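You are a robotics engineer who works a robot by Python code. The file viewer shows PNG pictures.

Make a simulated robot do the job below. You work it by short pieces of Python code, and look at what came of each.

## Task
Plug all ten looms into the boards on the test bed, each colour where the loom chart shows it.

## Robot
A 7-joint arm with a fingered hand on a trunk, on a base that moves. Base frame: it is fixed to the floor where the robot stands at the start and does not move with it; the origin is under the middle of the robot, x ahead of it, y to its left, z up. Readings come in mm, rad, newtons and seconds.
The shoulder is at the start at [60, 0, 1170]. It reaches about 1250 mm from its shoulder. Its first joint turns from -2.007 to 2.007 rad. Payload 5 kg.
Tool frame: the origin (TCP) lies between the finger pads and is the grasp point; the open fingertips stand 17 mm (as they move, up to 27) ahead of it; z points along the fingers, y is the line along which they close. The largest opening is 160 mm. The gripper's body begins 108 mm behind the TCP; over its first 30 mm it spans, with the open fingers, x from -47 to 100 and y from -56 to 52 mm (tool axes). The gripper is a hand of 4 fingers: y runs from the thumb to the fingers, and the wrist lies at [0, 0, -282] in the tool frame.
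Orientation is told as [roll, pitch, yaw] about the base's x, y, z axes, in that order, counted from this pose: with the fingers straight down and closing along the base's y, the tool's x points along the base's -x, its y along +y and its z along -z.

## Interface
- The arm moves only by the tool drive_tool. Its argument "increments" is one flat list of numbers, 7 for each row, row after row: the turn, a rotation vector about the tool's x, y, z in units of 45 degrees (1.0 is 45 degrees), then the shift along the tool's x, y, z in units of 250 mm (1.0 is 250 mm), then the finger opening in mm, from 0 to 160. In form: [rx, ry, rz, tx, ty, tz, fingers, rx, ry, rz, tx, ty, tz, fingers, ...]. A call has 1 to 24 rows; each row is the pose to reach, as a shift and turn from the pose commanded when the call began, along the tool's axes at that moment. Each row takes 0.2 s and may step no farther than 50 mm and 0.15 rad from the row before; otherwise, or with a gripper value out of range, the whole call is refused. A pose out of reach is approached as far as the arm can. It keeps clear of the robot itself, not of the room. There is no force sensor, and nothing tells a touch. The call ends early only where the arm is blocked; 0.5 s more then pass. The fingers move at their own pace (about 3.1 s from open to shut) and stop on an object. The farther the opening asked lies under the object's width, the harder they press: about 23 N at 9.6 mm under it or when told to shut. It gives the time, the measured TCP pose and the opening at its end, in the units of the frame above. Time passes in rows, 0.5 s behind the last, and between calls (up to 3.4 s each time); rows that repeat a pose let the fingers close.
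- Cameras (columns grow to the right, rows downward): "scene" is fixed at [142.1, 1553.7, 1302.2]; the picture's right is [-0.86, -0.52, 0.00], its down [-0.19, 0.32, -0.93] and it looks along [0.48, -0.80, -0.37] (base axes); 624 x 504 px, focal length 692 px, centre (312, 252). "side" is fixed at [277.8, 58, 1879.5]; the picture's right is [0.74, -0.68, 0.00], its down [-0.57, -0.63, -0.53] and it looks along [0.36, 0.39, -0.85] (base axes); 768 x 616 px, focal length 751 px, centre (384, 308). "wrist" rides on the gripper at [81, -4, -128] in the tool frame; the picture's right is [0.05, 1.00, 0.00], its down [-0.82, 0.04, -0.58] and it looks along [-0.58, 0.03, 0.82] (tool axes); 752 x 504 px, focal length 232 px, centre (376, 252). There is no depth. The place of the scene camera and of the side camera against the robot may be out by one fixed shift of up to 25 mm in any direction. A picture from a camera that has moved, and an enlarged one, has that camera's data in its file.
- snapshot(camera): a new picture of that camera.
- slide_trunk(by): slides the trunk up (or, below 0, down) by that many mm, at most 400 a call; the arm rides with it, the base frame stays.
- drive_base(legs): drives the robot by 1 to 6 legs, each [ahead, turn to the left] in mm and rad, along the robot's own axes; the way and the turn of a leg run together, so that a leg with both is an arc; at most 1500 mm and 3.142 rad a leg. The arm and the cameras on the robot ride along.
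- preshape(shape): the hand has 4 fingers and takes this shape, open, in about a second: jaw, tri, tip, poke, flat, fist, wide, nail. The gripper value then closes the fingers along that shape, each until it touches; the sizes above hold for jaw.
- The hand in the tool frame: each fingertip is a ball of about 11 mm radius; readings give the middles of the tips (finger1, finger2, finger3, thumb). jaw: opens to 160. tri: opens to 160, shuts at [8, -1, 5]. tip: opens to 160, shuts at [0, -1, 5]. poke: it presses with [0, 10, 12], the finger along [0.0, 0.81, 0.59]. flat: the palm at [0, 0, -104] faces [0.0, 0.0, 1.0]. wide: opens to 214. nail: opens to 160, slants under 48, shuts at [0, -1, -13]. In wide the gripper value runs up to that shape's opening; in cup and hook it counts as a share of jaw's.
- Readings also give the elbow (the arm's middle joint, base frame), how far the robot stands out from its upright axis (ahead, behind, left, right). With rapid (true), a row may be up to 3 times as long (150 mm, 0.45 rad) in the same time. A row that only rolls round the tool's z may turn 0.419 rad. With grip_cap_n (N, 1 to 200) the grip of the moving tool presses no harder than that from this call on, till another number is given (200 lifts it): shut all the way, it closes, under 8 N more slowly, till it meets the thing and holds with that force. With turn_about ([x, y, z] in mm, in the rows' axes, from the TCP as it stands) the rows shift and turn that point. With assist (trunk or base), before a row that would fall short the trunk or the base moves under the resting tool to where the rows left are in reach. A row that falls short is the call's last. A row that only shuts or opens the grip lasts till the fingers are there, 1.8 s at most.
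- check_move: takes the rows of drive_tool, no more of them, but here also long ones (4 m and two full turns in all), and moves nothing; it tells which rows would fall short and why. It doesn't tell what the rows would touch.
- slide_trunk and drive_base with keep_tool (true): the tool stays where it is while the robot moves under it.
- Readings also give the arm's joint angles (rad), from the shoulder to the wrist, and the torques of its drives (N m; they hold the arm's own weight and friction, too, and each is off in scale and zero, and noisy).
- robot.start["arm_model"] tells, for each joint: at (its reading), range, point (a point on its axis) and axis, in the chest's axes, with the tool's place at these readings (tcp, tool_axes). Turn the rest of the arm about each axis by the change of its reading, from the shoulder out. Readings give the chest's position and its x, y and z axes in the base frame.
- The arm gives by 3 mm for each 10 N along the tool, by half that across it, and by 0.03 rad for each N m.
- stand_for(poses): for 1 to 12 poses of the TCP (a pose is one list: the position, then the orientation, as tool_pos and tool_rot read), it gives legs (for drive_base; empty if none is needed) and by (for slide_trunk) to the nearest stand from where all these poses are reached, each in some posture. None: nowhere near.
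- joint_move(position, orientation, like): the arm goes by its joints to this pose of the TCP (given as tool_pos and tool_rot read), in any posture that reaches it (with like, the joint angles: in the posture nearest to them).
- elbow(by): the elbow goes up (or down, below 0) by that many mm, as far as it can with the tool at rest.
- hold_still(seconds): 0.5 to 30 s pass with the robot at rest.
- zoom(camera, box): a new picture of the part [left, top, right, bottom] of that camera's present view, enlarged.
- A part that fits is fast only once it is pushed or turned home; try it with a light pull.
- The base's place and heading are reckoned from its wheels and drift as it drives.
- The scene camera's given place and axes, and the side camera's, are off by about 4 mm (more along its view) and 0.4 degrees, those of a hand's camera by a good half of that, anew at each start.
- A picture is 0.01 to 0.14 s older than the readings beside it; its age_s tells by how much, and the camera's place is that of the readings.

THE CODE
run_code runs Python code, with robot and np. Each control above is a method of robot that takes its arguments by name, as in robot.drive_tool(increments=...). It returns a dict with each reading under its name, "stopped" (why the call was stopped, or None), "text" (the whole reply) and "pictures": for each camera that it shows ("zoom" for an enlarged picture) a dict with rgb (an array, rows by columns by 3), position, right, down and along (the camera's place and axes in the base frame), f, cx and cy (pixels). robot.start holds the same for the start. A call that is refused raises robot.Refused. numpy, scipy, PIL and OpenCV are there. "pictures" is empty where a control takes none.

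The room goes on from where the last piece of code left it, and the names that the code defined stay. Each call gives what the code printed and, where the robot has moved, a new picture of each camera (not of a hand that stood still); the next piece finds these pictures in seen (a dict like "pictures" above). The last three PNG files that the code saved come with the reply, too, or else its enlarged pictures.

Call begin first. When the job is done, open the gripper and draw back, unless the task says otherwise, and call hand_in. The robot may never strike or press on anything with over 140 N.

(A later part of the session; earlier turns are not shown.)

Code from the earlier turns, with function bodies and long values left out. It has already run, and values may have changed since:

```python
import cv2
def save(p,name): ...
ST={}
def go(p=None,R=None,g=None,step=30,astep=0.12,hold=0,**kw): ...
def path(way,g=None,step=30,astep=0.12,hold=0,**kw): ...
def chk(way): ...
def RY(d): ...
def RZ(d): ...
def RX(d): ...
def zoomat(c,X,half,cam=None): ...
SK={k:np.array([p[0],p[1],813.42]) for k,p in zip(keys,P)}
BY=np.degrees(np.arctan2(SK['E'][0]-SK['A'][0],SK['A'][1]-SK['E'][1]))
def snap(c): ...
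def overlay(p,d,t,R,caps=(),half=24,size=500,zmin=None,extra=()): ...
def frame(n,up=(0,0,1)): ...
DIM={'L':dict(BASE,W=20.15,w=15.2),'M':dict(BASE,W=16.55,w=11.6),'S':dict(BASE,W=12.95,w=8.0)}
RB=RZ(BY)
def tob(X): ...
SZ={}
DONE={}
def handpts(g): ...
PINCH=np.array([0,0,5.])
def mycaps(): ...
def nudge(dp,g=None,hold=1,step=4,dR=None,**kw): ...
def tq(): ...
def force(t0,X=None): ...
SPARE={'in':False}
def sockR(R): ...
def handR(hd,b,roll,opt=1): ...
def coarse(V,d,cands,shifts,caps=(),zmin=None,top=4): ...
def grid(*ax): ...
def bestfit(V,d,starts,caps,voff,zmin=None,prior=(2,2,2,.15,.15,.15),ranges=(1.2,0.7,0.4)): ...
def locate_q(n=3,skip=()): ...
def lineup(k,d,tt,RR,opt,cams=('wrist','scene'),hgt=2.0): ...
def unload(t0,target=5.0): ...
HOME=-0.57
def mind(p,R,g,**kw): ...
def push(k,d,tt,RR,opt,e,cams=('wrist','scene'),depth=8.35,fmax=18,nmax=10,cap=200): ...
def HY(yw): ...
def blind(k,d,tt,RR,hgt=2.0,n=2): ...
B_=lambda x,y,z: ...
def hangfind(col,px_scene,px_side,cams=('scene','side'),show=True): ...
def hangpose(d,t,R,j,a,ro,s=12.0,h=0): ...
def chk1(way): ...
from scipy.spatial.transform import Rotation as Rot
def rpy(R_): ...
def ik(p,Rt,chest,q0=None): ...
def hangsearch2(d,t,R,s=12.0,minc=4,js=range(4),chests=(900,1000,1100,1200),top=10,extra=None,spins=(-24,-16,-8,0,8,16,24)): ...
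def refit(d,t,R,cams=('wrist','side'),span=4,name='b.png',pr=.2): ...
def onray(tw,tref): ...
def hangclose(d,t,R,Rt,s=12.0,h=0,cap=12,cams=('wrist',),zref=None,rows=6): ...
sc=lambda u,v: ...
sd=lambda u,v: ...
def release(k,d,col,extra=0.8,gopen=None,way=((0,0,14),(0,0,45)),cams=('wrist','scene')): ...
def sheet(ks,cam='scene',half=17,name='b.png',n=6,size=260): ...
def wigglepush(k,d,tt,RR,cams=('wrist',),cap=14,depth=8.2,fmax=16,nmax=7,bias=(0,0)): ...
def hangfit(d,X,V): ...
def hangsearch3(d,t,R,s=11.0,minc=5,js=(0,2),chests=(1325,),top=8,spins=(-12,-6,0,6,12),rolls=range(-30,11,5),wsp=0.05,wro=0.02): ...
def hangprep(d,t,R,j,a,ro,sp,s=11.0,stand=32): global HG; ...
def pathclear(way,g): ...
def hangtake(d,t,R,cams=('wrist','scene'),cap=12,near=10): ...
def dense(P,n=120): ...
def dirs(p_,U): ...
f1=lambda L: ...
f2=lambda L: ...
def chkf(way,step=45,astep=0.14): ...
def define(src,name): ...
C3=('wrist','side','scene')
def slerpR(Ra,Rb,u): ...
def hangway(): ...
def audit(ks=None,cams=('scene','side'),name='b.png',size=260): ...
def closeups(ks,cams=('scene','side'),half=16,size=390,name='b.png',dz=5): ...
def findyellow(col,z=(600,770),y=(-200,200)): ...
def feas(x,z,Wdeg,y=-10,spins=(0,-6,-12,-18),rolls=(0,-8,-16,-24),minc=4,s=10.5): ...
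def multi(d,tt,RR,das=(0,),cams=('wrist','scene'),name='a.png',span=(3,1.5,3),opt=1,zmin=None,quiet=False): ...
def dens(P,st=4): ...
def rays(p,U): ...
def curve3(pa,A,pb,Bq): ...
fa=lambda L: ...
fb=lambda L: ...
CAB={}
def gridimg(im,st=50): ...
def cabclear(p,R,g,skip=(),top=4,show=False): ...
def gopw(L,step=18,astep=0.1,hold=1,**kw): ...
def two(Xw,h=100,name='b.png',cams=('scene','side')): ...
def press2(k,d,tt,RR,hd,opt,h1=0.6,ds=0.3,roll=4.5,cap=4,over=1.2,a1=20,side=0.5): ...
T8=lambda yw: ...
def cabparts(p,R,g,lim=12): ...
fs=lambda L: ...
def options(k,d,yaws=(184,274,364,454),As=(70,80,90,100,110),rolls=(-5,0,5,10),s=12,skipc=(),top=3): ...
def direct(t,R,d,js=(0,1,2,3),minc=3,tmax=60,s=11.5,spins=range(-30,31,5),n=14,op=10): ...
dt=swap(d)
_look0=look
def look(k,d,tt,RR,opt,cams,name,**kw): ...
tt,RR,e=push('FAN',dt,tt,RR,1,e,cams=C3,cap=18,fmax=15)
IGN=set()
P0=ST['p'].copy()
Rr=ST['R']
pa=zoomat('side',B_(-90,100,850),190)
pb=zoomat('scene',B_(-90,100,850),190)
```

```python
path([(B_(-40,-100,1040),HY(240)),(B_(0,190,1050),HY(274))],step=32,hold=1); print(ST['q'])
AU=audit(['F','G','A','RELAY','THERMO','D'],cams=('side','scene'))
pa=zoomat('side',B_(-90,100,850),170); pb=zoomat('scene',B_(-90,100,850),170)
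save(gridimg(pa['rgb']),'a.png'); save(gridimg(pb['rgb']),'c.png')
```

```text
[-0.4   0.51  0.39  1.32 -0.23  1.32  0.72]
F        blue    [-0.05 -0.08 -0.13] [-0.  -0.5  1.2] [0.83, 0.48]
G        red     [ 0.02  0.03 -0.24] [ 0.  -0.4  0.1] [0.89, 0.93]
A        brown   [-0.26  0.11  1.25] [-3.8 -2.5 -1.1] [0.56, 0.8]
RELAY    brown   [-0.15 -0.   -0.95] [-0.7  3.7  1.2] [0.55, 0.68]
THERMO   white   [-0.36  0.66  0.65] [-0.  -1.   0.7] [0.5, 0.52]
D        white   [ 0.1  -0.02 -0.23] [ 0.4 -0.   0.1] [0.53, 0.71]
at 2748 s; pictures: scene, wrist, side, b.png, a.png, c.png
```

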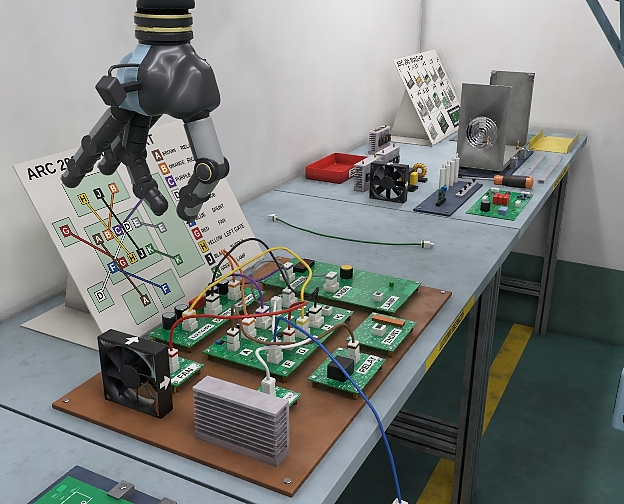

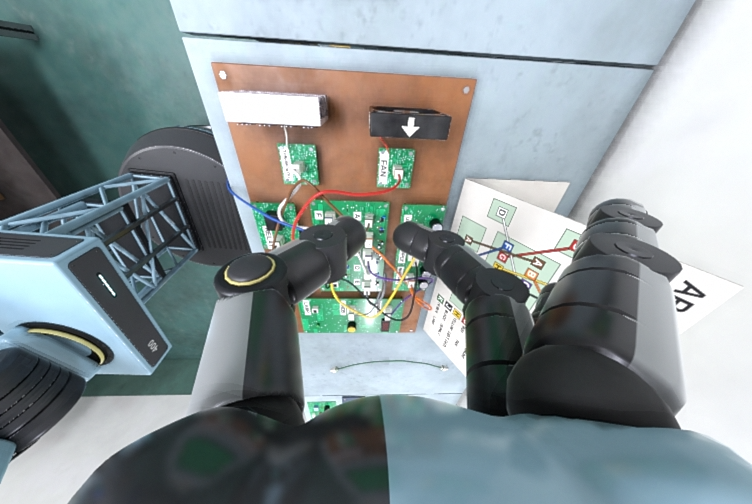

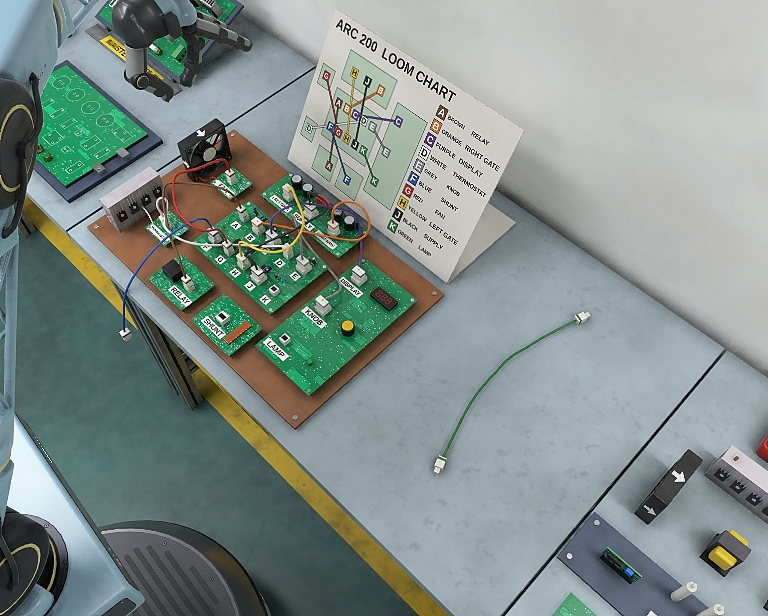

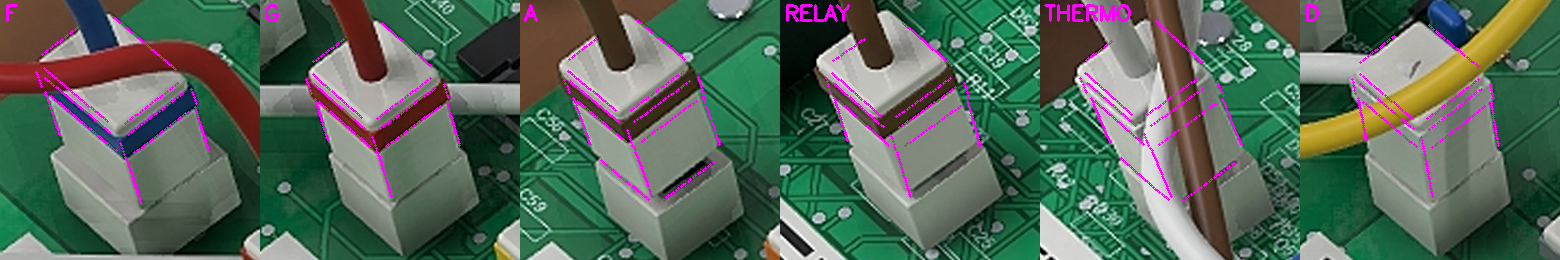

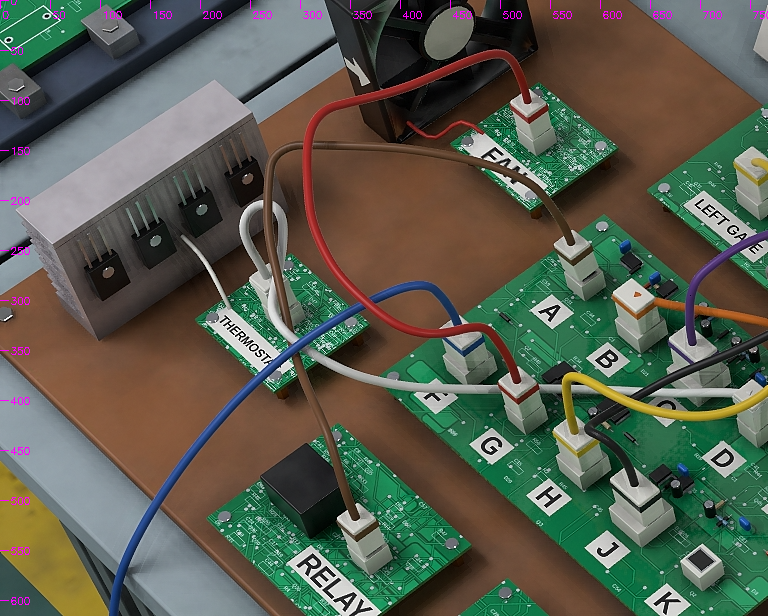

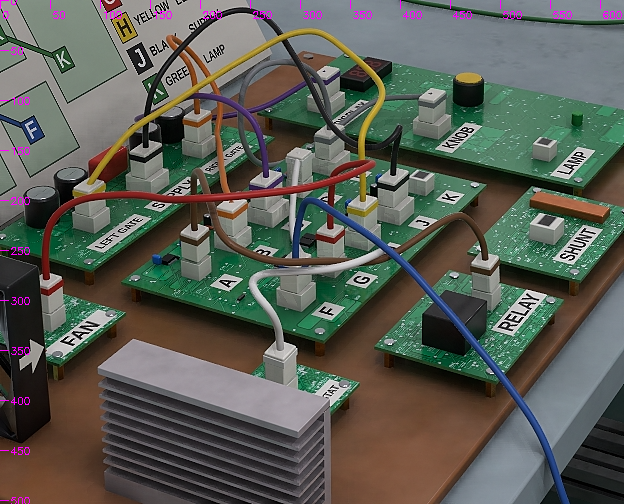

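```python
CAB['red']=curve3(pa,[(517,380),(508,350),(488,329),(445,333),(400,326),(350,288),(315,230),(307,165),(315,120),(340,105),(400,90),(460,66),(500,54),(520,68),(528,101)],pb,[(330,231),(331,195),(334,171),(355,165),(372,163),(368,172),(340,183),(290,192),(230,197),(170,197),(110,197),(75,201),(52,220),(46,250),(47,281)])
CAB['blue']=curve3(pa,[(458,322),(445,297),(425,286),(390,293),(340,318),(290,352),(230,405),(170,478),(130,550),(114,610)],pb,[(295,258),(297,225),(308,201),(330,210),(370,237),(410,272),(455,322),(505,385),(540,440),(560,500)])
CAB['brown']=curve3(pa,[(572,242),(556,205),(530,180),(480,162),(400,150),(320,146),(285,150),(270,175),(272,240),(288,330),(315,400),(338,460),(348,495),(357,520)],pb,[(194,230),(195,195),(198,170),(205,185),(215,225),(240,252),(290,262),(350,255),(400,240),(440,219),(462,215),(478,228),(484,245),(486,260)])
for k in ('red','blue','brown'):
    c=CAB[k]; print(k,len(c)*3,'err',c[:,3].mean().round(1)); print(np.c_[tob(c[::8,:3]),c[::8,3]].round(0).astype(int).tolist())
def toppose(k,yw,b,ro,g=6):
    """tool pose with both tip balls on the top edges of the seated plug"""
    Rt=handR(yw,b,ro,1); return SK[k]+[0,0,HOME+17.9+8.5]-Rt@PINCH,Rt
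def topsearch(k,col,g=6,n=8,yaws=range(124,455,15),bs=(-20,-10,0,10,20),ros=(5,12,20)):
    own=CAB[col].copy(); c=own[:,:3]; CAB[col]=own[np.linalg.norm(c-SK[k],axis=1)>52]; res=[]; SPARE['in']=False
    try:
        for yw in yaws:
            for b in bs:
                for ro in ros:
                    p,Rt=toppose(k,yw,b,ro); ms=[]
                    for up in (0,20,45):
                        ms.append(mind(p+[0,0,up],Rt,g+(10 if up else 0),skip=('p'+k,'s'+k))); ms.append(cabclear(p+[0,0,up],Rt,g+(10 if up else 0))[0][:3])
                    res.append((min(m[0] for m in ms),yw,b,ro,sorted(ms)[:2]))
    finally: CAB[col]=own
    res.sort(key=lambda r:-r[0])
    for r in res[:n]: print(r)
    return res
rA=topsearch('A','brown'); print(); rR=topsearch('RELAY','brown')
```

```text
red 342 err 0.3
[[-68, 41, 832, 1], [-69, 40, 856, 0], [-81, 44, 875, 0], [-100, 53, 886, 0], [-107, 75, 890, 0], [-105, 98, 895, 0], [-98, 121, 899, 0], [-85, 141, 902, 0], [-69, 158, 904, 0], [-46, 162, 901, 0], [-23, 158, 894, 0], [0, 158, 888, 0], [22, 158, 879, 0], [37, 164, 862, 0], [41, 164, 838, 0]]
blue 261 err 0.4
[[-68, 82, 834, 2], [-71, 79, 858, 0], [-87, 85, 871, 0], [-110, 93, 869, 0], [-132, 99, 864, 0], [-154, 104, 854, 0], [-174, 109, 843, 0], [-193, 112, 829, 0], [-212, 115, 814, 0], [-228, 118, 796, 0], [-241, 120, 776, 0]]
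brown 342 err 0.3
[[-1, 82, 835, 0], [-4, 83, 859, 0], [-12, 93, 878, 1], [-26, 110, 887, 0], [-41, 128, 891, 0], [-57, 147, 891, 0], [-73, 164, 891, 0], [-93, 166, 882, 0], [-107, 149, 873, 0], [-120, 129, 869, 0], [-131, 108, 867, 0], [-140, 86, 866, 0], [-149, 64, 867, 0], [-157, 43, 860, 0], [-163, 33, 839, 0]]
(9.3, 319, 0, 12, [(9.3, 'brown', 'ftip'), (9.5, 'brown', 'ttip')])
(9.2, 319, 10, 12, [(9.2, 'brown', 'ftip'), (9.6, 'brown', 'ttip')])
(9.1, 319, -10, 12, [(9.1, 'red', 'tprox'), (9.3, 'brown', 'ftip')])
(8.9, 319, 20, 5, [(8.9, 'brown', 'ttip'), (10.3, 'pB', 'ttip')])
(8.8, 319, 0, 5, [(8.8, 'brown', 'ttip'), (10.7, 'brown', 'ttip')])
(8.8, 319, 10, 5, [(8.8, 'brown', 'ttip'), (10.8, 'brown', 'ttip')])
(8.7, 319, -10, 5, [(8.7, 'brown', 'ttip'), (10.6, 'brown', 'ttip')])
(8.6, 319, 20, 12, [(8.6, 'pB', 'ttip'), (9.1, 'brown', 'ftip')])

(14.2, 424, 10, 5, [(14.2, 'brown', 'ftip'), (16.7, 'relay', 'ftip')])
(14.0, 424, 0, 5, [(14.0, 'brown', 'ftip'), (16.6, 'relay', 'ftip')])
(13.8, 424, -10, 5, [(13.8, 'brown', 'ftip'), (15.5, 'relay', 'fnail')])
(13.8, 424, 10, 12, [(13.8, 'brown', 'ftip'), (17.7, 'brown', 'ftip')])
(13.7, 424, -20, 5, [(13.7, 'brown', 'ftip'), (14.6, 'relay', 'fnail')])
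(13.6, 424, 0, 12, [(13.6, 'brown', 'ftip'), (16.7, 'relay', 'fnail')])
(13.5, 424, -10, 12, [(13.5, 'brown', 'ftip'), (15.5, 'relay', 'fnail')])
(13.4, 424, 10, 20, [(13.4, 'brown', 'ftip'), (15.2, 'brown', 'fj')])
at 2748 s; pictures: none, as the robot has not moved
```

```python
def tiltfit(k,cams=('scene','side'),name='b.png',rxs=(-9,-6,-3,0,3),rys=(-4,0,4)):
    d_=DIM[SZ[k]]; V=[zoomat(c,SK[k]+[0,0,8],30) for c in cams]; caps=mycaps(); Q=sockR(frame(RZ(180+BY)[:,0])@RY(90)); cands=[]
    for rx in rxs:
        for ry in rys:
            T=RB@RX(rx)@RY(ry)@RB.T; cands.append((SK[k]+[0,0,1.0],T@Q))
    st=coarse(V,d_,cands,grid((1,0.5),(1,0.5),(1.5,0.25)),caps,813.7,top=6)
    t_,R_,q,OF=bestfit(V,d_,st,caps,[0.15 if c=='wrist' else 0.06 for c in cams],813.7,prior=(2,1,1,.1,.1,.1),ranges=(0.7,0.4))
    rv=np.degrees(Rot.from_matrix(R_@Q.T).as_rotvec()@RB); print(k,(t_-SK[k])@RB,rv.round(1),q,'top',(t_-R_[:,0]*17.9-SK[k])@RB)
    im=np.hstack([overlay(p,d_,t_+of,R_,size=380,half=17,caps=caps,zmin=813.7) for p,of in zip(V,OF)])
    if name: save(im,name)
    return t_,R_,im
tA,RA,i1=tiltfit('A',name=None); tR_,RR_,i2=tiltfit('RELAY',name=None); tT,RT,i3=tiltfit('THERMO',name=None,rxs=(-3,0,3),rys=(-3,0,3)); save(np.vstack([np.hstack([i1,i2]),np.hstack([i3,i3*0])]),'b.png')
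print([r for r in rA if r[1] in (334,349,364) and r[2]==0][:6]); print([r for r in rR if r[1] in (439,454,184,169,199) and r[2]==0][:9])
```

```text
A [-0.33  0.41  1.87] [-5.  -3.7 -0.6] [0.95, 0.93] top [-1.48  1.99 19.66]
RELAY [-0.07  0.42  0.47] [-5.2  1.4  0.5] [0.88, 0.9] top [ 0.36  2.05 18.29]
THERMO [-0.05  0.39  0.53] [-3.8 -4.   1.4] [0.64, 0.61] top [-1.32  1.56 18.35]
[(7.4, 334, 0, 12, [(7.4, 'brown', 'ftip'), (7.4, 'pB', 'ttip')]), (5.5, 334, 0, 20, [(5.5, 'pB', 'ttip'), (6.4, 'brown', 'ftip')]), (5.2, 349, 0, 12, [(5.2, 'fan', 'spn30'), (5.5, 'brown', 'ftip')]), (4.9, 334, 0, 5, [(4.9, 'fan', 'spn30'), (8.1, 'fan', 'spn30')]), (3.2, 349, 0, 20, [(3.2, 'pB', 'ttip'), (4.4, 'brown', 'ftip')]), (1.6, 364, 0, 12, [(1.6, 'red', 'sp30'), (3.6, 'brown', 'ftip')])]
[(12.9, 439, 0, 20, [(12.9, 'brown', 'ttip'), (15.1, 'brown', 'ttip')]), (12.3, 439, 0, 12, [(12.3, 'brown', 'ttip'), (16.7, 'red', 'tprox')]), (11.9, 439, 0, 5, [(11.9, 'brown', 'ttip'), (15.1, 'brown', 'tj')]), (5.9, 454, 0, 5, [(5.9, 'red', 'tprox'), (7.9, 'brown', 'ttip')]), (3.0, 199, 0, 20, [(3.0, 'brown', 'ttip'), (4.2, 'brown', 'tnail')]), (2.0, 199, 0, 12, [(2.0, 'brown', 'ttip'), (5.6, 'brown', 'tj')]), (1.7, 454, 0, 12, [(1.7, 'red', 'tprox'), (8.4, 'brown', 'ttip')]), (1.1, 199, 0, 5, [(1.1, 'brown', 'ttip'), (2.6, 'brown', 'tj')]), (-1.2, 454, 0, 20, [(-1.2, 'red', 'tprox'), (2.1, 'red', 'tprox')])]
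at 2748 s; pictures: b.png
```

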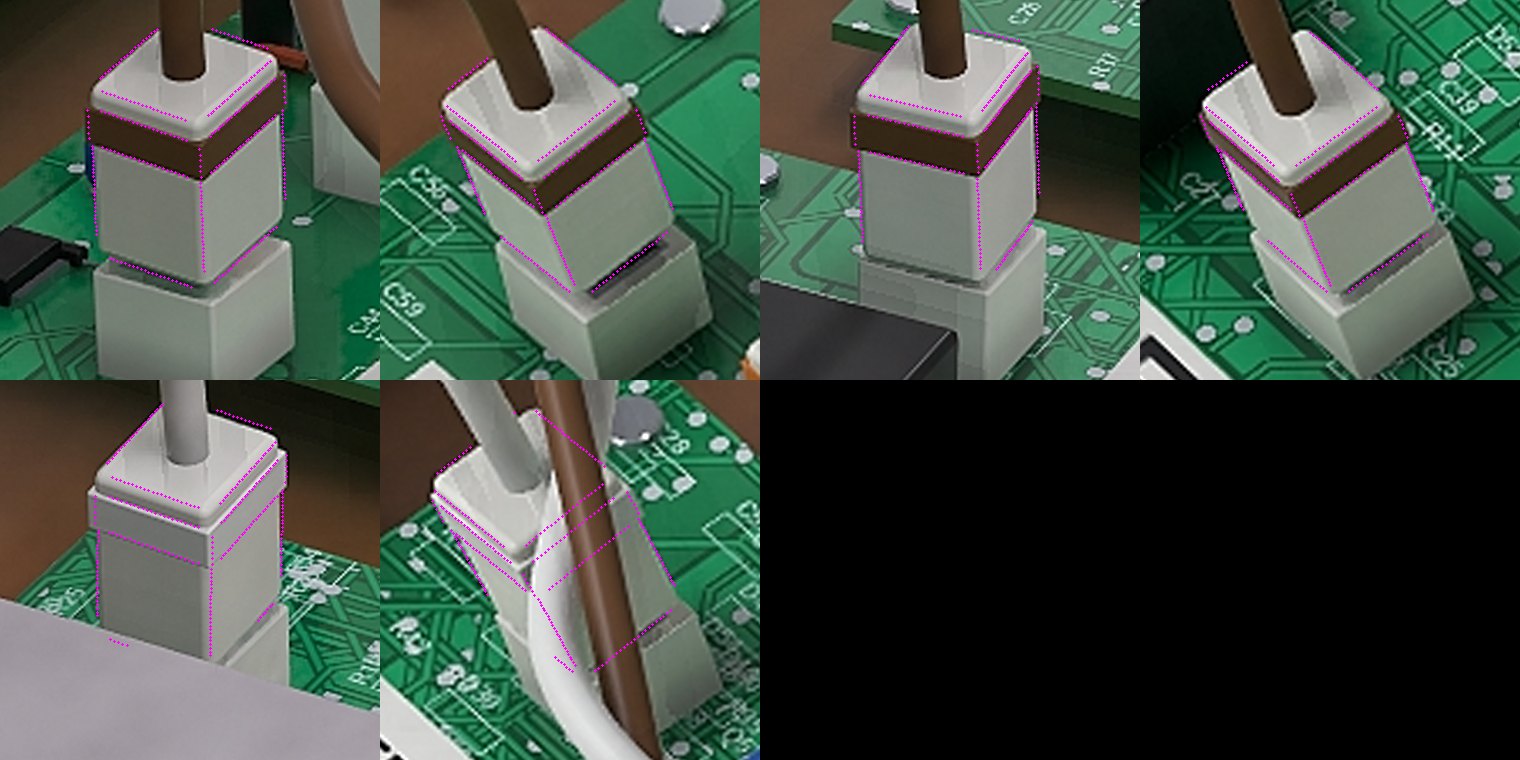

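```python
def boxd(X,t,R,d):
    q=(X-t)@R; q=np.abs(q-[-8.95,0,0])-np.array([8.95,d['W']/2,d['T']/2])+0.8
    return np.linalg.norm(np.maximum(q,0),axis=-1)+np.minimum(q.max(-1),0)-0.8
def toptouch(t,R,d,Rt,g):
    """TCP at which each tip first touches the top of the plug; centred between the pads"""
    P,r,N=handpts(g); top=t-R[:,0]*17.9; out=[]
    ff=np.isin(N,('ftip','fnail')); th=np.isin(N,('ttip','tnail'))
    yc=((P[N=='ftip',1]-r[N=='ftip']).min()+(P[N=='ttip',1]+r[N=='ttip']).max())/2
    p0=top-Rt@np.array([0,yc,5.])
    for m in (ff,th):
        for z in np.arange(14,0,-0.1):
            if (boxd(p0+[0,0,z]+P[m]@Rt.T,t,R,d)-r[m]).min()<0: break
        out.append(z)
    return p0,out
d=DIM['S']; SPARE['in']=False
for ro in (0,4,8,12): print(ro,toptouch(tA,RA,d,handR(322,0,ro,1),6)[1])
Rt=handR(322,0,6,1); p0,zz=toptouch(tA,RA,d,Rt,6); pc=p0+[0,0,max(zz)]
way=[(B_(10,100,1000),HY(310)),(pc+[0,0,90],Rt),(pc+[0,0,45],Rt),(pc+[0,0,14],Rt)]; print(chk1(way),pathclear(way,14))
for up in (90,70,50,30,14,0): print(up,cabparts(pc+[0,0,up],Rt,14,lim=6))
```

```text
0 [np.float64(9.700000000000015), np.float64(8.800000000000018)]
4 [np.float64(8.700000000000019), np.float64(9.700000000000015)]
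8 [np.float64(7.900000000000022), np.float64(10.800000000000011)]
12 [np.float64(7.000000000000025), np.float64(11.800000000000008)]
every row is in reach (15.0, 'pA', 'ttip')
90 []
70 []
50 []
30 [(5.5, 'brown', 'ttip', (-7, 85, 870))]
14 [(4.8, 'brown', 'ttip', (-3, 83, 856)), (5.7, 'brown', 'ftip', (-3, 83, 856))]
0 [(5.0, 'brown', 'ftip', (-1, 82, 844)), (5.3, 'brown', 'ttip', (-1, 82, 844))]
at 2748 s; pictures: scene, wrist, side
```

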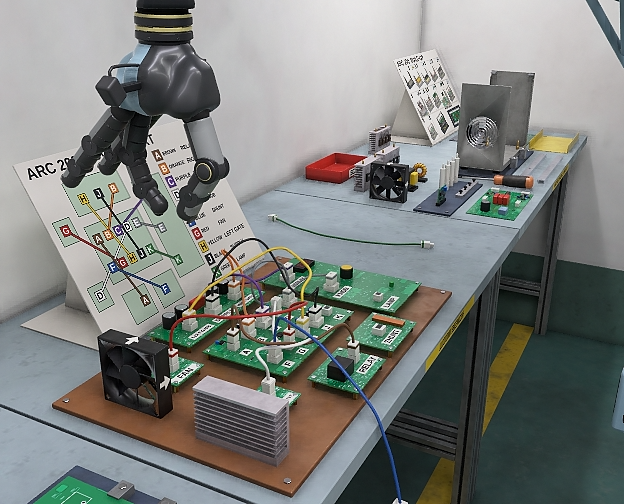

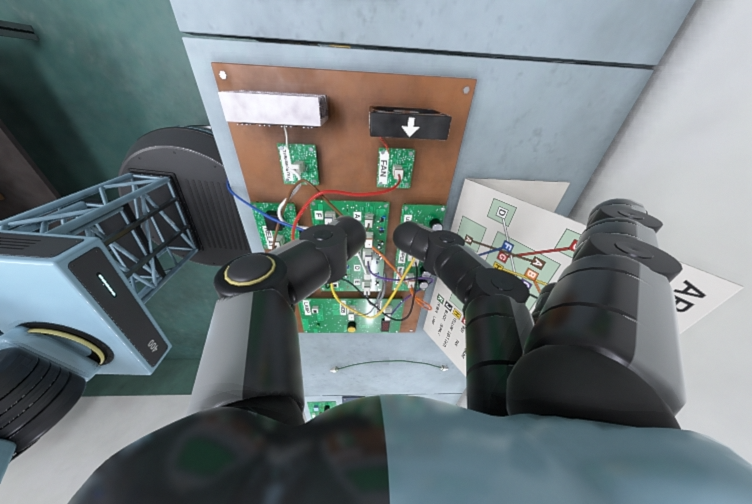

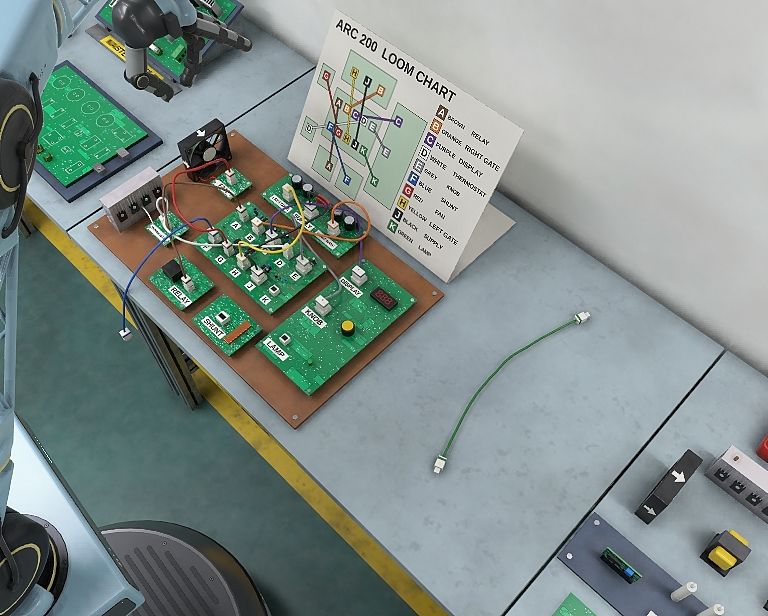

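```python
def topsearch2(k,col,g=6,n=8,yaws=range(124,455,5),bs=(-20,-10,0,10,20),ros=(2,8,14,20)):
    own=CAB[col].copy(); c=own[:,:3]; CAB[col]=own[np.linalg.norm(c-SK[k],axis=1)>62]; res=[]
    try:
        for yw in yaws:
            for b in bs:
                for ro in ros:
                    p,Rt=toppose(k,yw,b,ro); ms=[]
                    for sp_,up,g_ in ((True,0,g),(False,0,g),(False,25,g+8),(False,50,g+8)):
                        SPARE['in']=sp_; ms.append(mind(p+[0,0,up],Rt,g_,skip=('p'+k,'s'+k))); ms.append(cabclear(p+[0,0,up],Rt,g_)[0][:3])
                        if min(m[0] for m in ms)<-3: break
                    res.append((min(m[0] for m in ms),yw,b,ro,sorted(ms)[:2]))
    finally: CAB[col]=own; SPARE['in']=False
    res.sort(key=lambda r:-r[0])
    for ro in ros:
        for r in [r for r in res if r[3]==ro][:n]: print(r)
    return res
rA=topsearch2('A','brown',n=3,yaws=range(270,370,5))
```

```text
(8.7, 305, 20, 2, [(8.7, 'brown', 'ttip'), (10.8, 'brown', 'ttip')])
(8.6, 305, 10, 2, [(8.6, 'brown', 'ttip'), (10.8, 'brown', 'ttip')])
(8.5, 305, 0, 2, [(8.5, 'brown', 'ttip'), (10.7, 'brown', 'ttip')])
(9.7, 305, 20, 8, [(9.7, 'brown', 'ttip'), (9.7, 'brown', 'ttip')])
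(9.6, 305, 10, 8, [(9.6, 'brown', 'ttip'), (9.6, 'brown', 'ttip')])
(9.5, 305, 0, 8, [(9.5, 'brown', 'ttip'), (9.5, 'brown', 'ttip')])
(9.4, 310, 20, 14, [(9.4, 'brown', 'ttip'), (10.7, 'pB', 'ttip')])
(8.8, 310, 10, 14, [(8.8, 'red', 'sp30'), (9.3, 'brown', 'ttip')])
(8.5, 305, 20, 14, [(8.5, 'brown', 'ttip'), (10.6, 'brown', 'ttip')])
(8.2, 310, 10, 20, [(8.2, 'brown', 'ttip'), (8.4, 'red', 'tprox')])
(8.2, 310, 20, 20, [(8.2, 'brown', 'ttip'), (9.3, 'pB', 'tj')])
(7.3, 305, 20, 20, [(7.3, 'brown', 'ttip'), (10.3, 'red', 'tprox')])
at 2748 s; pictures: none, as the robot has not moved
```

```python
def topgo(k,t,R,yw,b,g=6,hi=100,ros=np.arange(-2,12,1.0),gup=14,side=(0,0,0)):
    d=DIM[SZ[k]]; SPARE['in']=False
    ro=min(ros,key=lambda r_:abs(np.diff(toptouch(t,R,d,handR(yw,b,r_,1),g)[1])[0])); Rt=handR(yw,b,ro,1); p0,zz=toptouch(t,R,d,Rt,g); pc=p0+[0,0,max(zz)]
    print('roll',ro,np.round(zz,1)); sd=RB@np.array(side,float)
    for sp_ in (True,False): SPARE['in']=sp_; print(mind(pc-[0,0,3],Rt,g,skip=('p'+k,'s'+k)),cabparts(pc-[0,0,3],Rt,g,lim=8))
    way=[(pc+[0,0,hi]+sd,Rt),(pc+[0,0,45]+sd,Rt),(pc+[0,0,12],Rt)]; s=chk(way); assert s.startswith('every'),s
    path(way[:1],g=gup,step=22,grip_cap_n=200); path(way[1:],step=8,hold=1); go(pc+[0,0,5],Rt,g=g,step=4,hold=3)
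    fx=locate_q(3,skip=(k,)); w=snap('wrist'); ow=w['tp']-ST['p']; print('fix',fx,ow,ST['r']['fingertips'],ST['r']['grip_width'])
    save(np.hstack([cv2.resize(zoomat(c_,SK[k]+[0,0,18],26)['rgb'],(520,420)) for c_ in C3]),'b.png'); return pc,Rt,ow
pc,Rt,ow=topgo('A',tA,RA,305,8)
```

```text
roll 2.0 [8.8 8.8]
(13.0, 'pFAN', 'sp30') [(0.8, 'brown', 'ftip', (-1, 82, 838)), (1.3, 'brown', 'ttip', (-1, 82, 841))]
(15.5, 'far', 'fnail') [(0.8, 'brown', 'ftip', (-1, 82, 838)), (1.3, 'brown', 'ttip', (-1, 82, 841))]
fix False [ 0.26 -0.09  1.61] [[30.1, 114.8, -6.1], [0.5, 11.0, 5.2], [-30.4, 115.3, -6.2], [0.0, -12.3, 2.6]] 5.0
at 2754 s; pictures: scene, wrist, side, b.png
```

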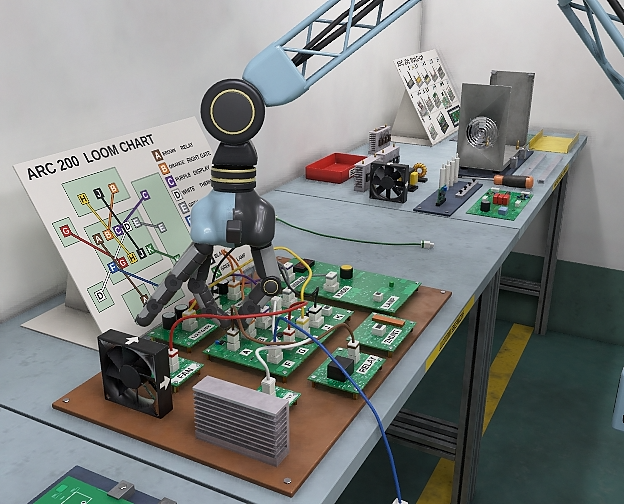

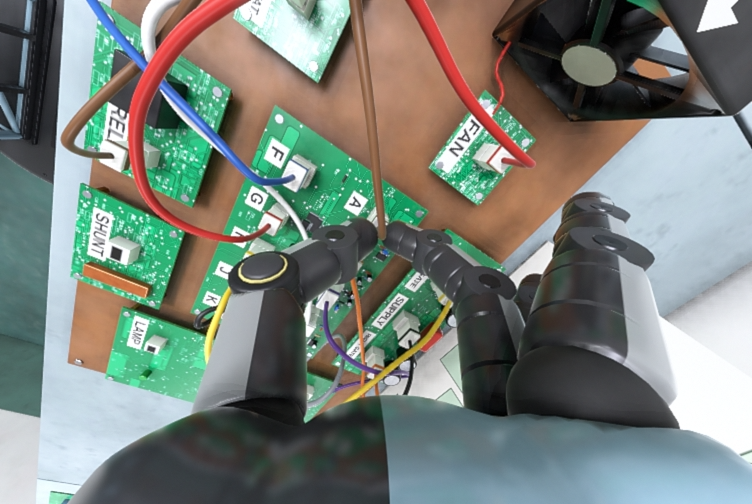

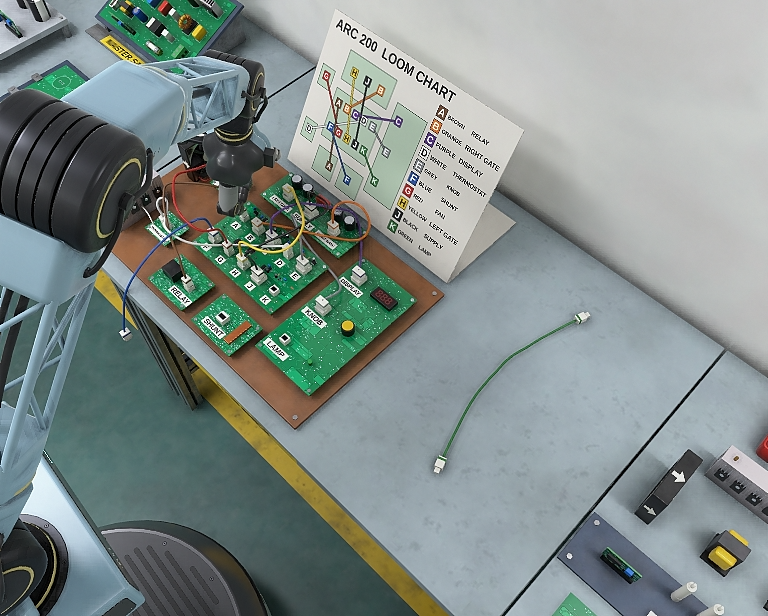

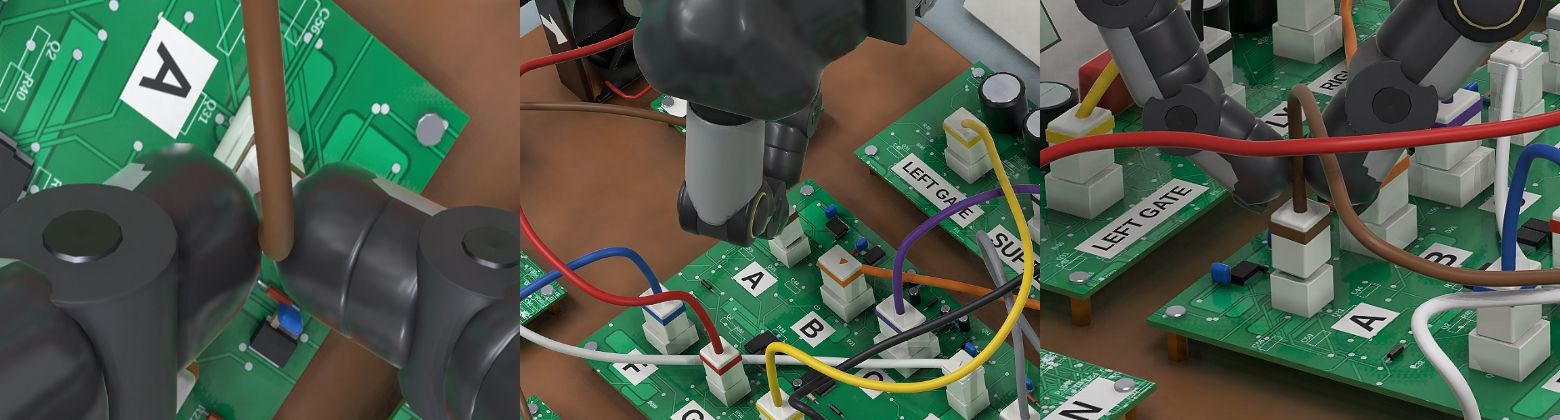

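```python
def toppress(k,t,R,pc,Rt,ow,F1=13,nmax=10,cams=('scene',)):
    lat=SK[k]-(t-R[:,0]*17.9); lat[2]=0; P0=pc-ow
    go(P0+[0,0,1.5],Rt,step=2,hold=2); t0=tq(); ST['t0']=t0; ims=[]; u=0
    for i in range(nmax):
        go(P0+[0,0,-1.3*(i+1)]+lat*u,Rt,step=1.5,hold=2); F=force(t0)@RB; ft=ST['r']['fingertips']
        print(i,'F',F.round(1),'u',u,'g',ST['r']['grip_width'],'tips %.1f'%(ft[1][1]-ft[3][1]),'spare',ft[0][1])
        if F[2]>F1 and u>=1 or F[2]>F1+5: break
        if F[2]>2.5: u=min(1,u+0.5)
    save(np.hstack([cv2.resize(zoomat(c_,SK[k]+[0,0,14],22)['rgb'],(520,420)) for c_ in C3]),'b.png')
toppress('A',tA,RA,pc,Rt,ow)
```

```text
0 F [0.9 1.3 5.7] u 0 g 5.0 tips 26.1 spare 121.3
1 F [ 3.1  1.6 11.1] u 0.5 g 7.4 tips 26.9 spare 120.9
2 F [ 3.6  4.6 16.4] u 1 g 7.0 tips 25.3 spare 116.6
at 2760 s; pictures: scene, wrist, side, b.png
```

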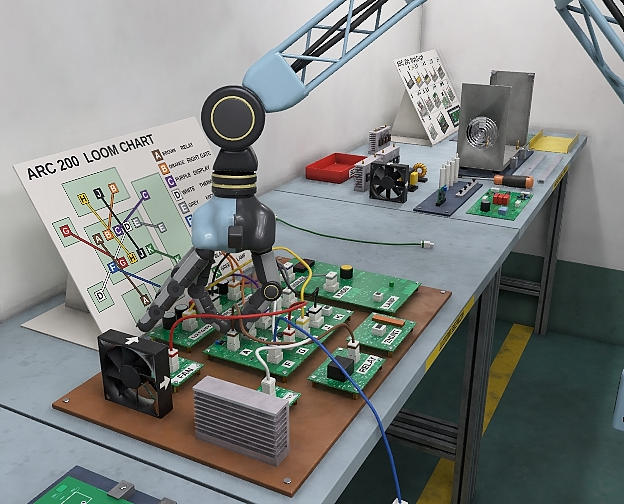

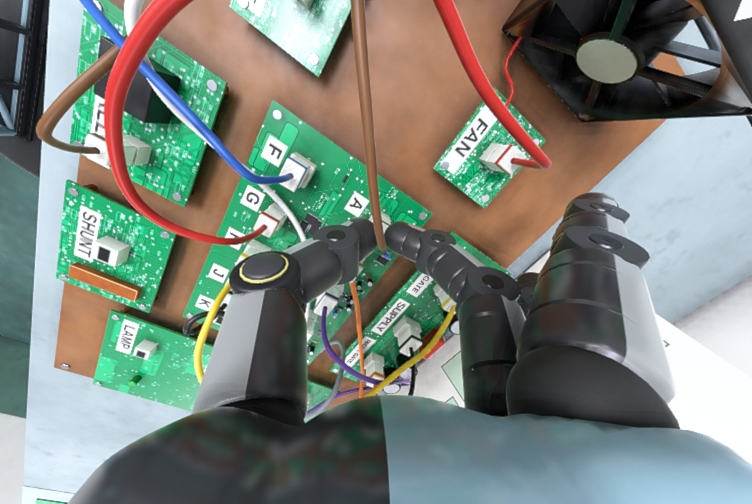

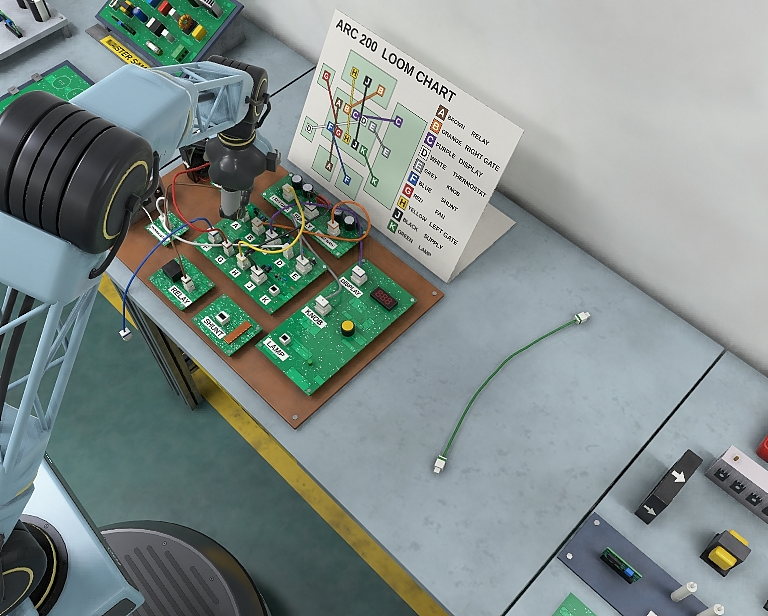

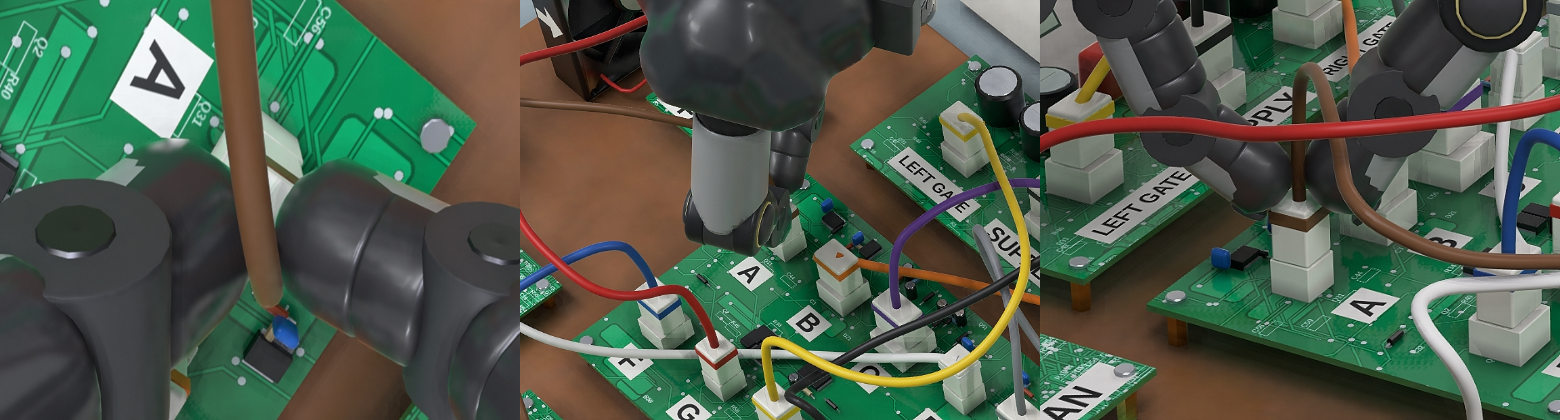

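```python
def topleave(hi=100,side=(0,0,0),gup=15):
    nudge([0,0,2.5],step=1.5,hold=1); nudge([0,0,0],g=gup,hold=3); P0=ST['p'].copy(); Rr=ST['R']; sd=RB@np.array(side,float)
    path([(P0+[0,0,12],Rr),(P0+[0,0,40]+sd,Rr),(P0+[0,0,hi]+sd,Rr)],step=8,hold=1)
topleave(hi=120)
go(B_(-100,0,1000),HY(370),step=25,hold=1)
tA,RA,im=tiltfit('A',rxs=(-4,0,4)); print(ST['q'])
rR=topsearch2('RELAY','brown',n=3,yaws=list(range(400,455,5))+list(range(150,230,5)))
```

```text
A [-0.1   0.   -0.18] [ 0.  -2.   2.4] [0.98, 0.94] top [-0.73 -0.02 17.71]
[ 0.28  0.26  0.82  1.88 -0.17  1.08 -1.15]
(19.4, 450, -10, 2, [(19.4, 'brown', 'ttip'), (19.4, 'red', 'tprox')])
(19.0, 440, 0, 2, [(19.0, 'relay', 'ftip'), (19.0, 'relay', 'ftip')])
(18.6, 445, -10, 2, [(18.6, 'relay', 'fnail'), (18.6, 'relay', 'fnail')])
(18.7, 445, -10, 8, [(18.7, 'relay', 'fnail'), (18.7, 'relay', 'fnail')])
(18.5, 435, 0, 8, [(18.5, 'relay', 'fnail'), (18.5, 'relay', 'fnail')])
(18.2, 450, -20, 8, [(18.2, 'relay', 'tnail'), (18.2, 'relay', 'tnail')])
(18.6, 435, 0, 14, [(18.6, 'relay', 'fnail'), (18.6, 'relay', 'fnail')])
(18.2, 445, -10, 14, [(18.2, 'relb', 'tnail'), (18.2, 'relb', 'tnail')])
(18.1, 425, 10, 14, [(18.1, 'relay', 'ftip'), (18.1, 'relay', 'ftip')])
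(17.7, 430, 0, 20, [(17.7, 'relb', 'tnail'), (17.7, 'relb', 'tnail')])
(17.7, 435, 0, 20, [(17.7, 'relb', 'tnail'), (17.7, 'relb', 'tnail')])
(17.0, 425, 0, 20, [(17.0, 'relay', 'fnail'), (17.0, 'relay', 'fnail')])
at 2769 s; pictures: scene, wrist, side, b.png
```

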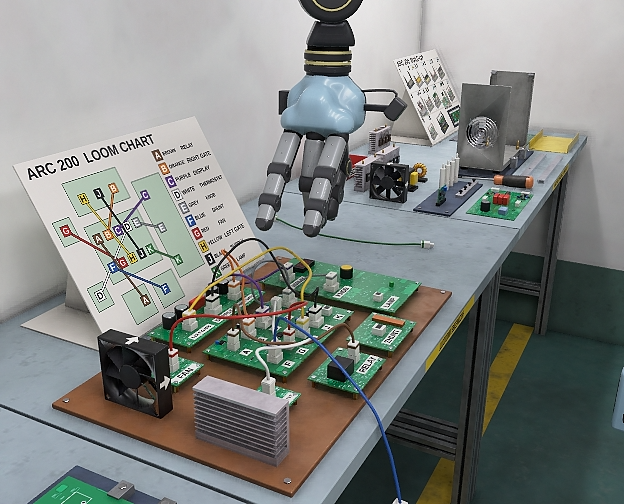

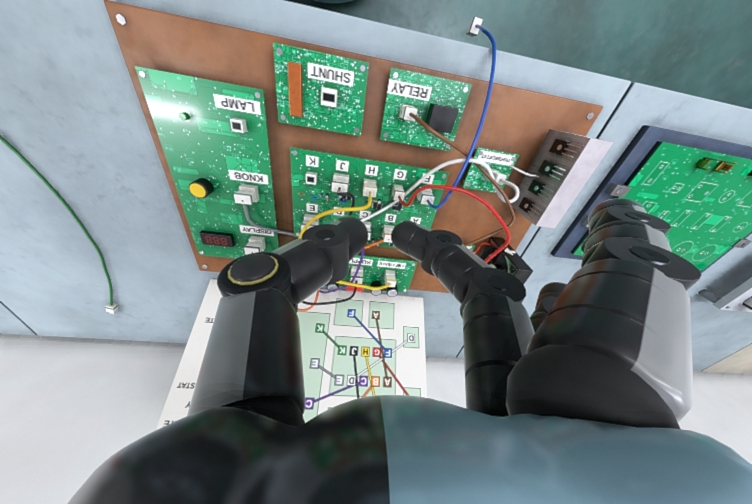

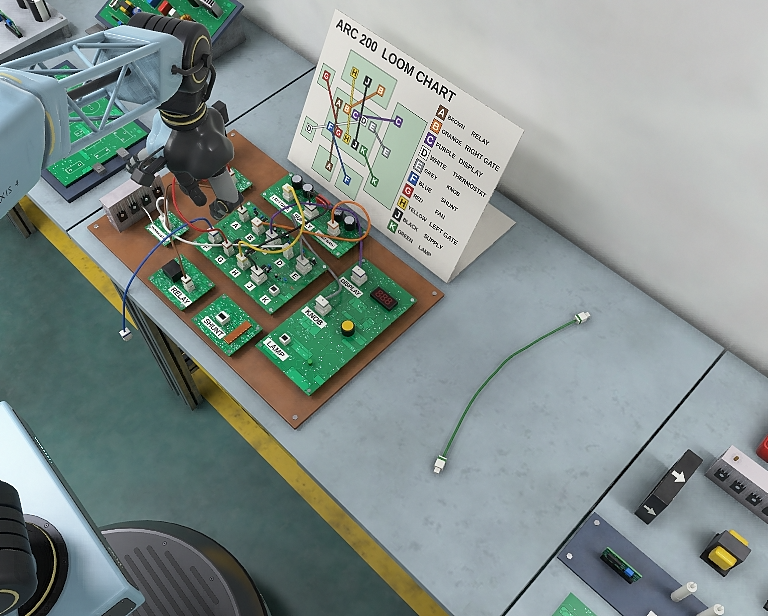

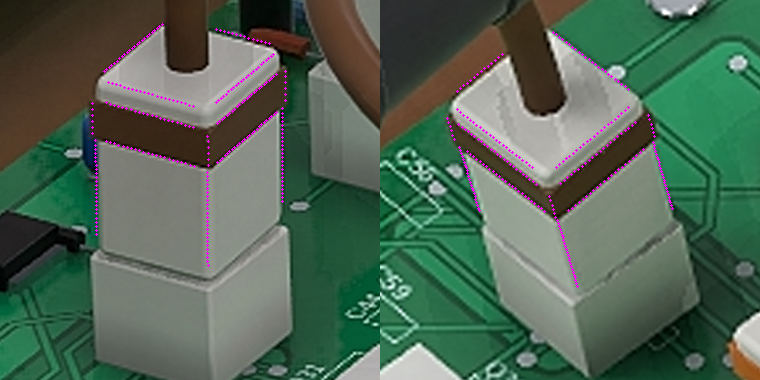

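```python
go(B_(-140,20,970),HY(425),step=20,astep=0.12); print(ST['q'])
pc,Rt,ow=topgo('RELAY',tR_,RR_,440,0,hi=90)
toppress('RELAY',tR_,RR_,pc,Rt,ow,F1=12)
```

```text
[ 0.39  0.3   1.04  1.97 -0.26  1.06 -1.96]
roll 2.0 [7.7 7.5]
(15.8, 'relay', 'ftip') [(0.7, 'brown', 'ttip', (-163, 32, 836)), (1.5, 'brown', 'ftip', (-163, 32, 836))]
(15.8, 'relay', 'ftip') [(0.7, 'brown', 'ttip', (-163, 32, 836)), (1.5, 'brown', 'ftip', (-163, 32, 836))]
fix True [-0.46 -0.53  0.14] [[30.4, 114.8, -7.1], [-0.5, 9.8, 5.7], [-30.2, 113.1, -4.6], [0.4, -14.1, 4.4]] 5.1
0 F [ 1.2 -0.4  3.9] u 0 g 4.1 tips 25.9 spare 118.9
1 F [ 2.2 -0.5  6.7] u 0.5 g 4.4 tips 25.9 spare 118.9
2 F [ 2.6 -0.   8.6] u 1 g 5.0 tips 25.8 spare 118.9
3 F [ 1.7  0.2 16.4] u 1 g 5.6 tips 26.7 spare 119.4
at 2782 s; pictures: scene, wrist, side, b.png
```

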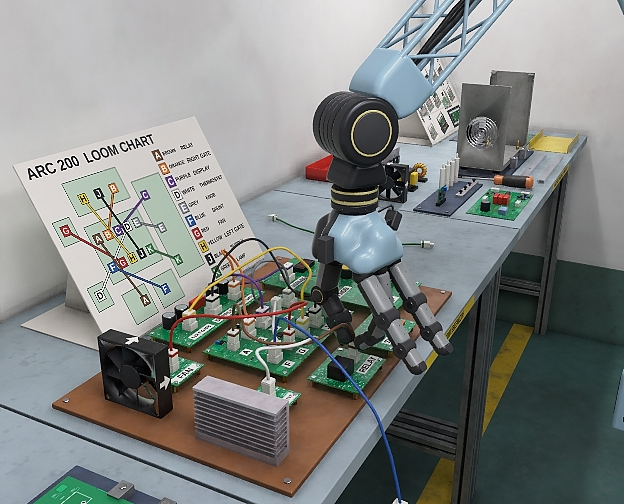

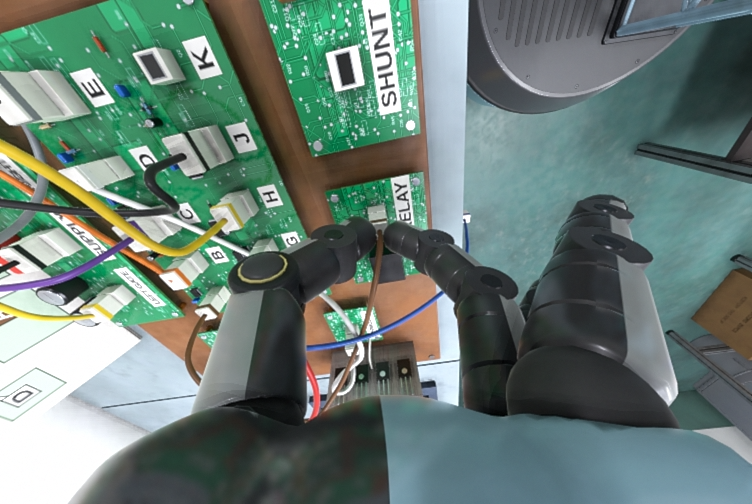

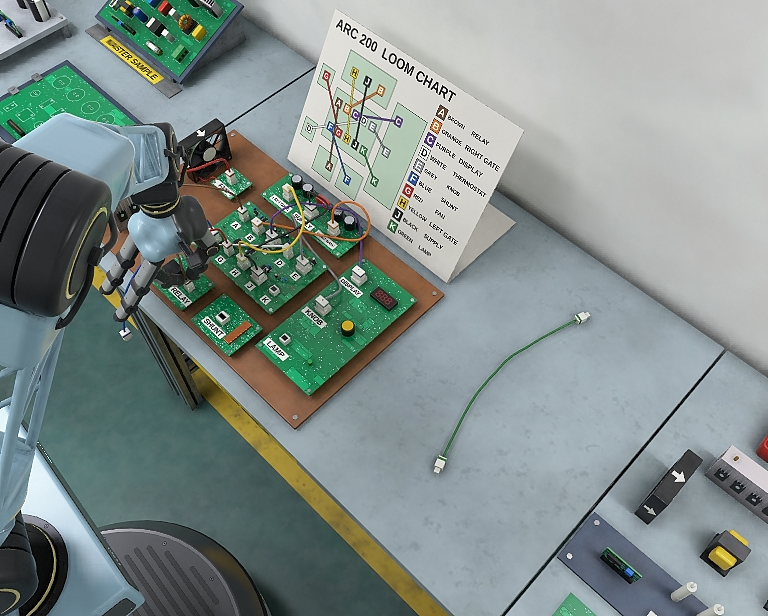

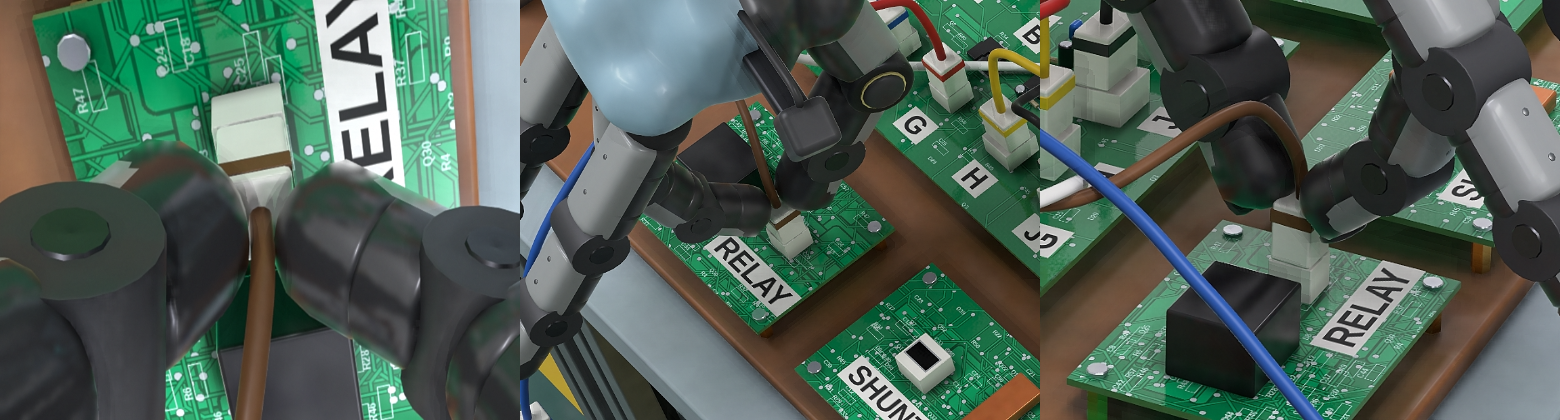

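```python
topleave(hi=110,side=(0,-8,0))
go(B_(-110,60,1000),HY(370),step=22,astep=0.12); go(B_(-50,150,1000),HY(330),step=22,astep=0.12,hold=1); print(ST['q'])
t1,R1,i1=tiltfit('RELAY',rxs=(-4,0,4),name=None)
locate_q(3); tT,RT,i2=tiltfit('THERMO',cams=('wrist','scene','side'),rxs=(-4,0,4),name=None)
i3=np.hstack([cv2.resize(zoomat(c_,SK['THERMO']+[0,0,6],14)['rgb'][:,60:-60],(380,380)) for c_ in ('wrist','scene')])
save(np.vstack([np.hstack([i1,i3]),np.hstack([i2,i2[:,:380]*0])]),'b.png')
```

```text
[-0.15  0.43  0.63  1.61 -0.26  1.14 -0.22]
RELAY [-0.24  0.09 -0.34] [-0.4  0.1 -2.4] [0.84, 0.83] top [-0.19  0.2  17.56]
THERMO [0.01 0.44 0.47] [-3.4 -4.2  0.9] [0.84, 0.65, 0.67] top [-1.32  1.5  18.29]
at 2792 s; pictures: scene, wrist, side, b.png
```

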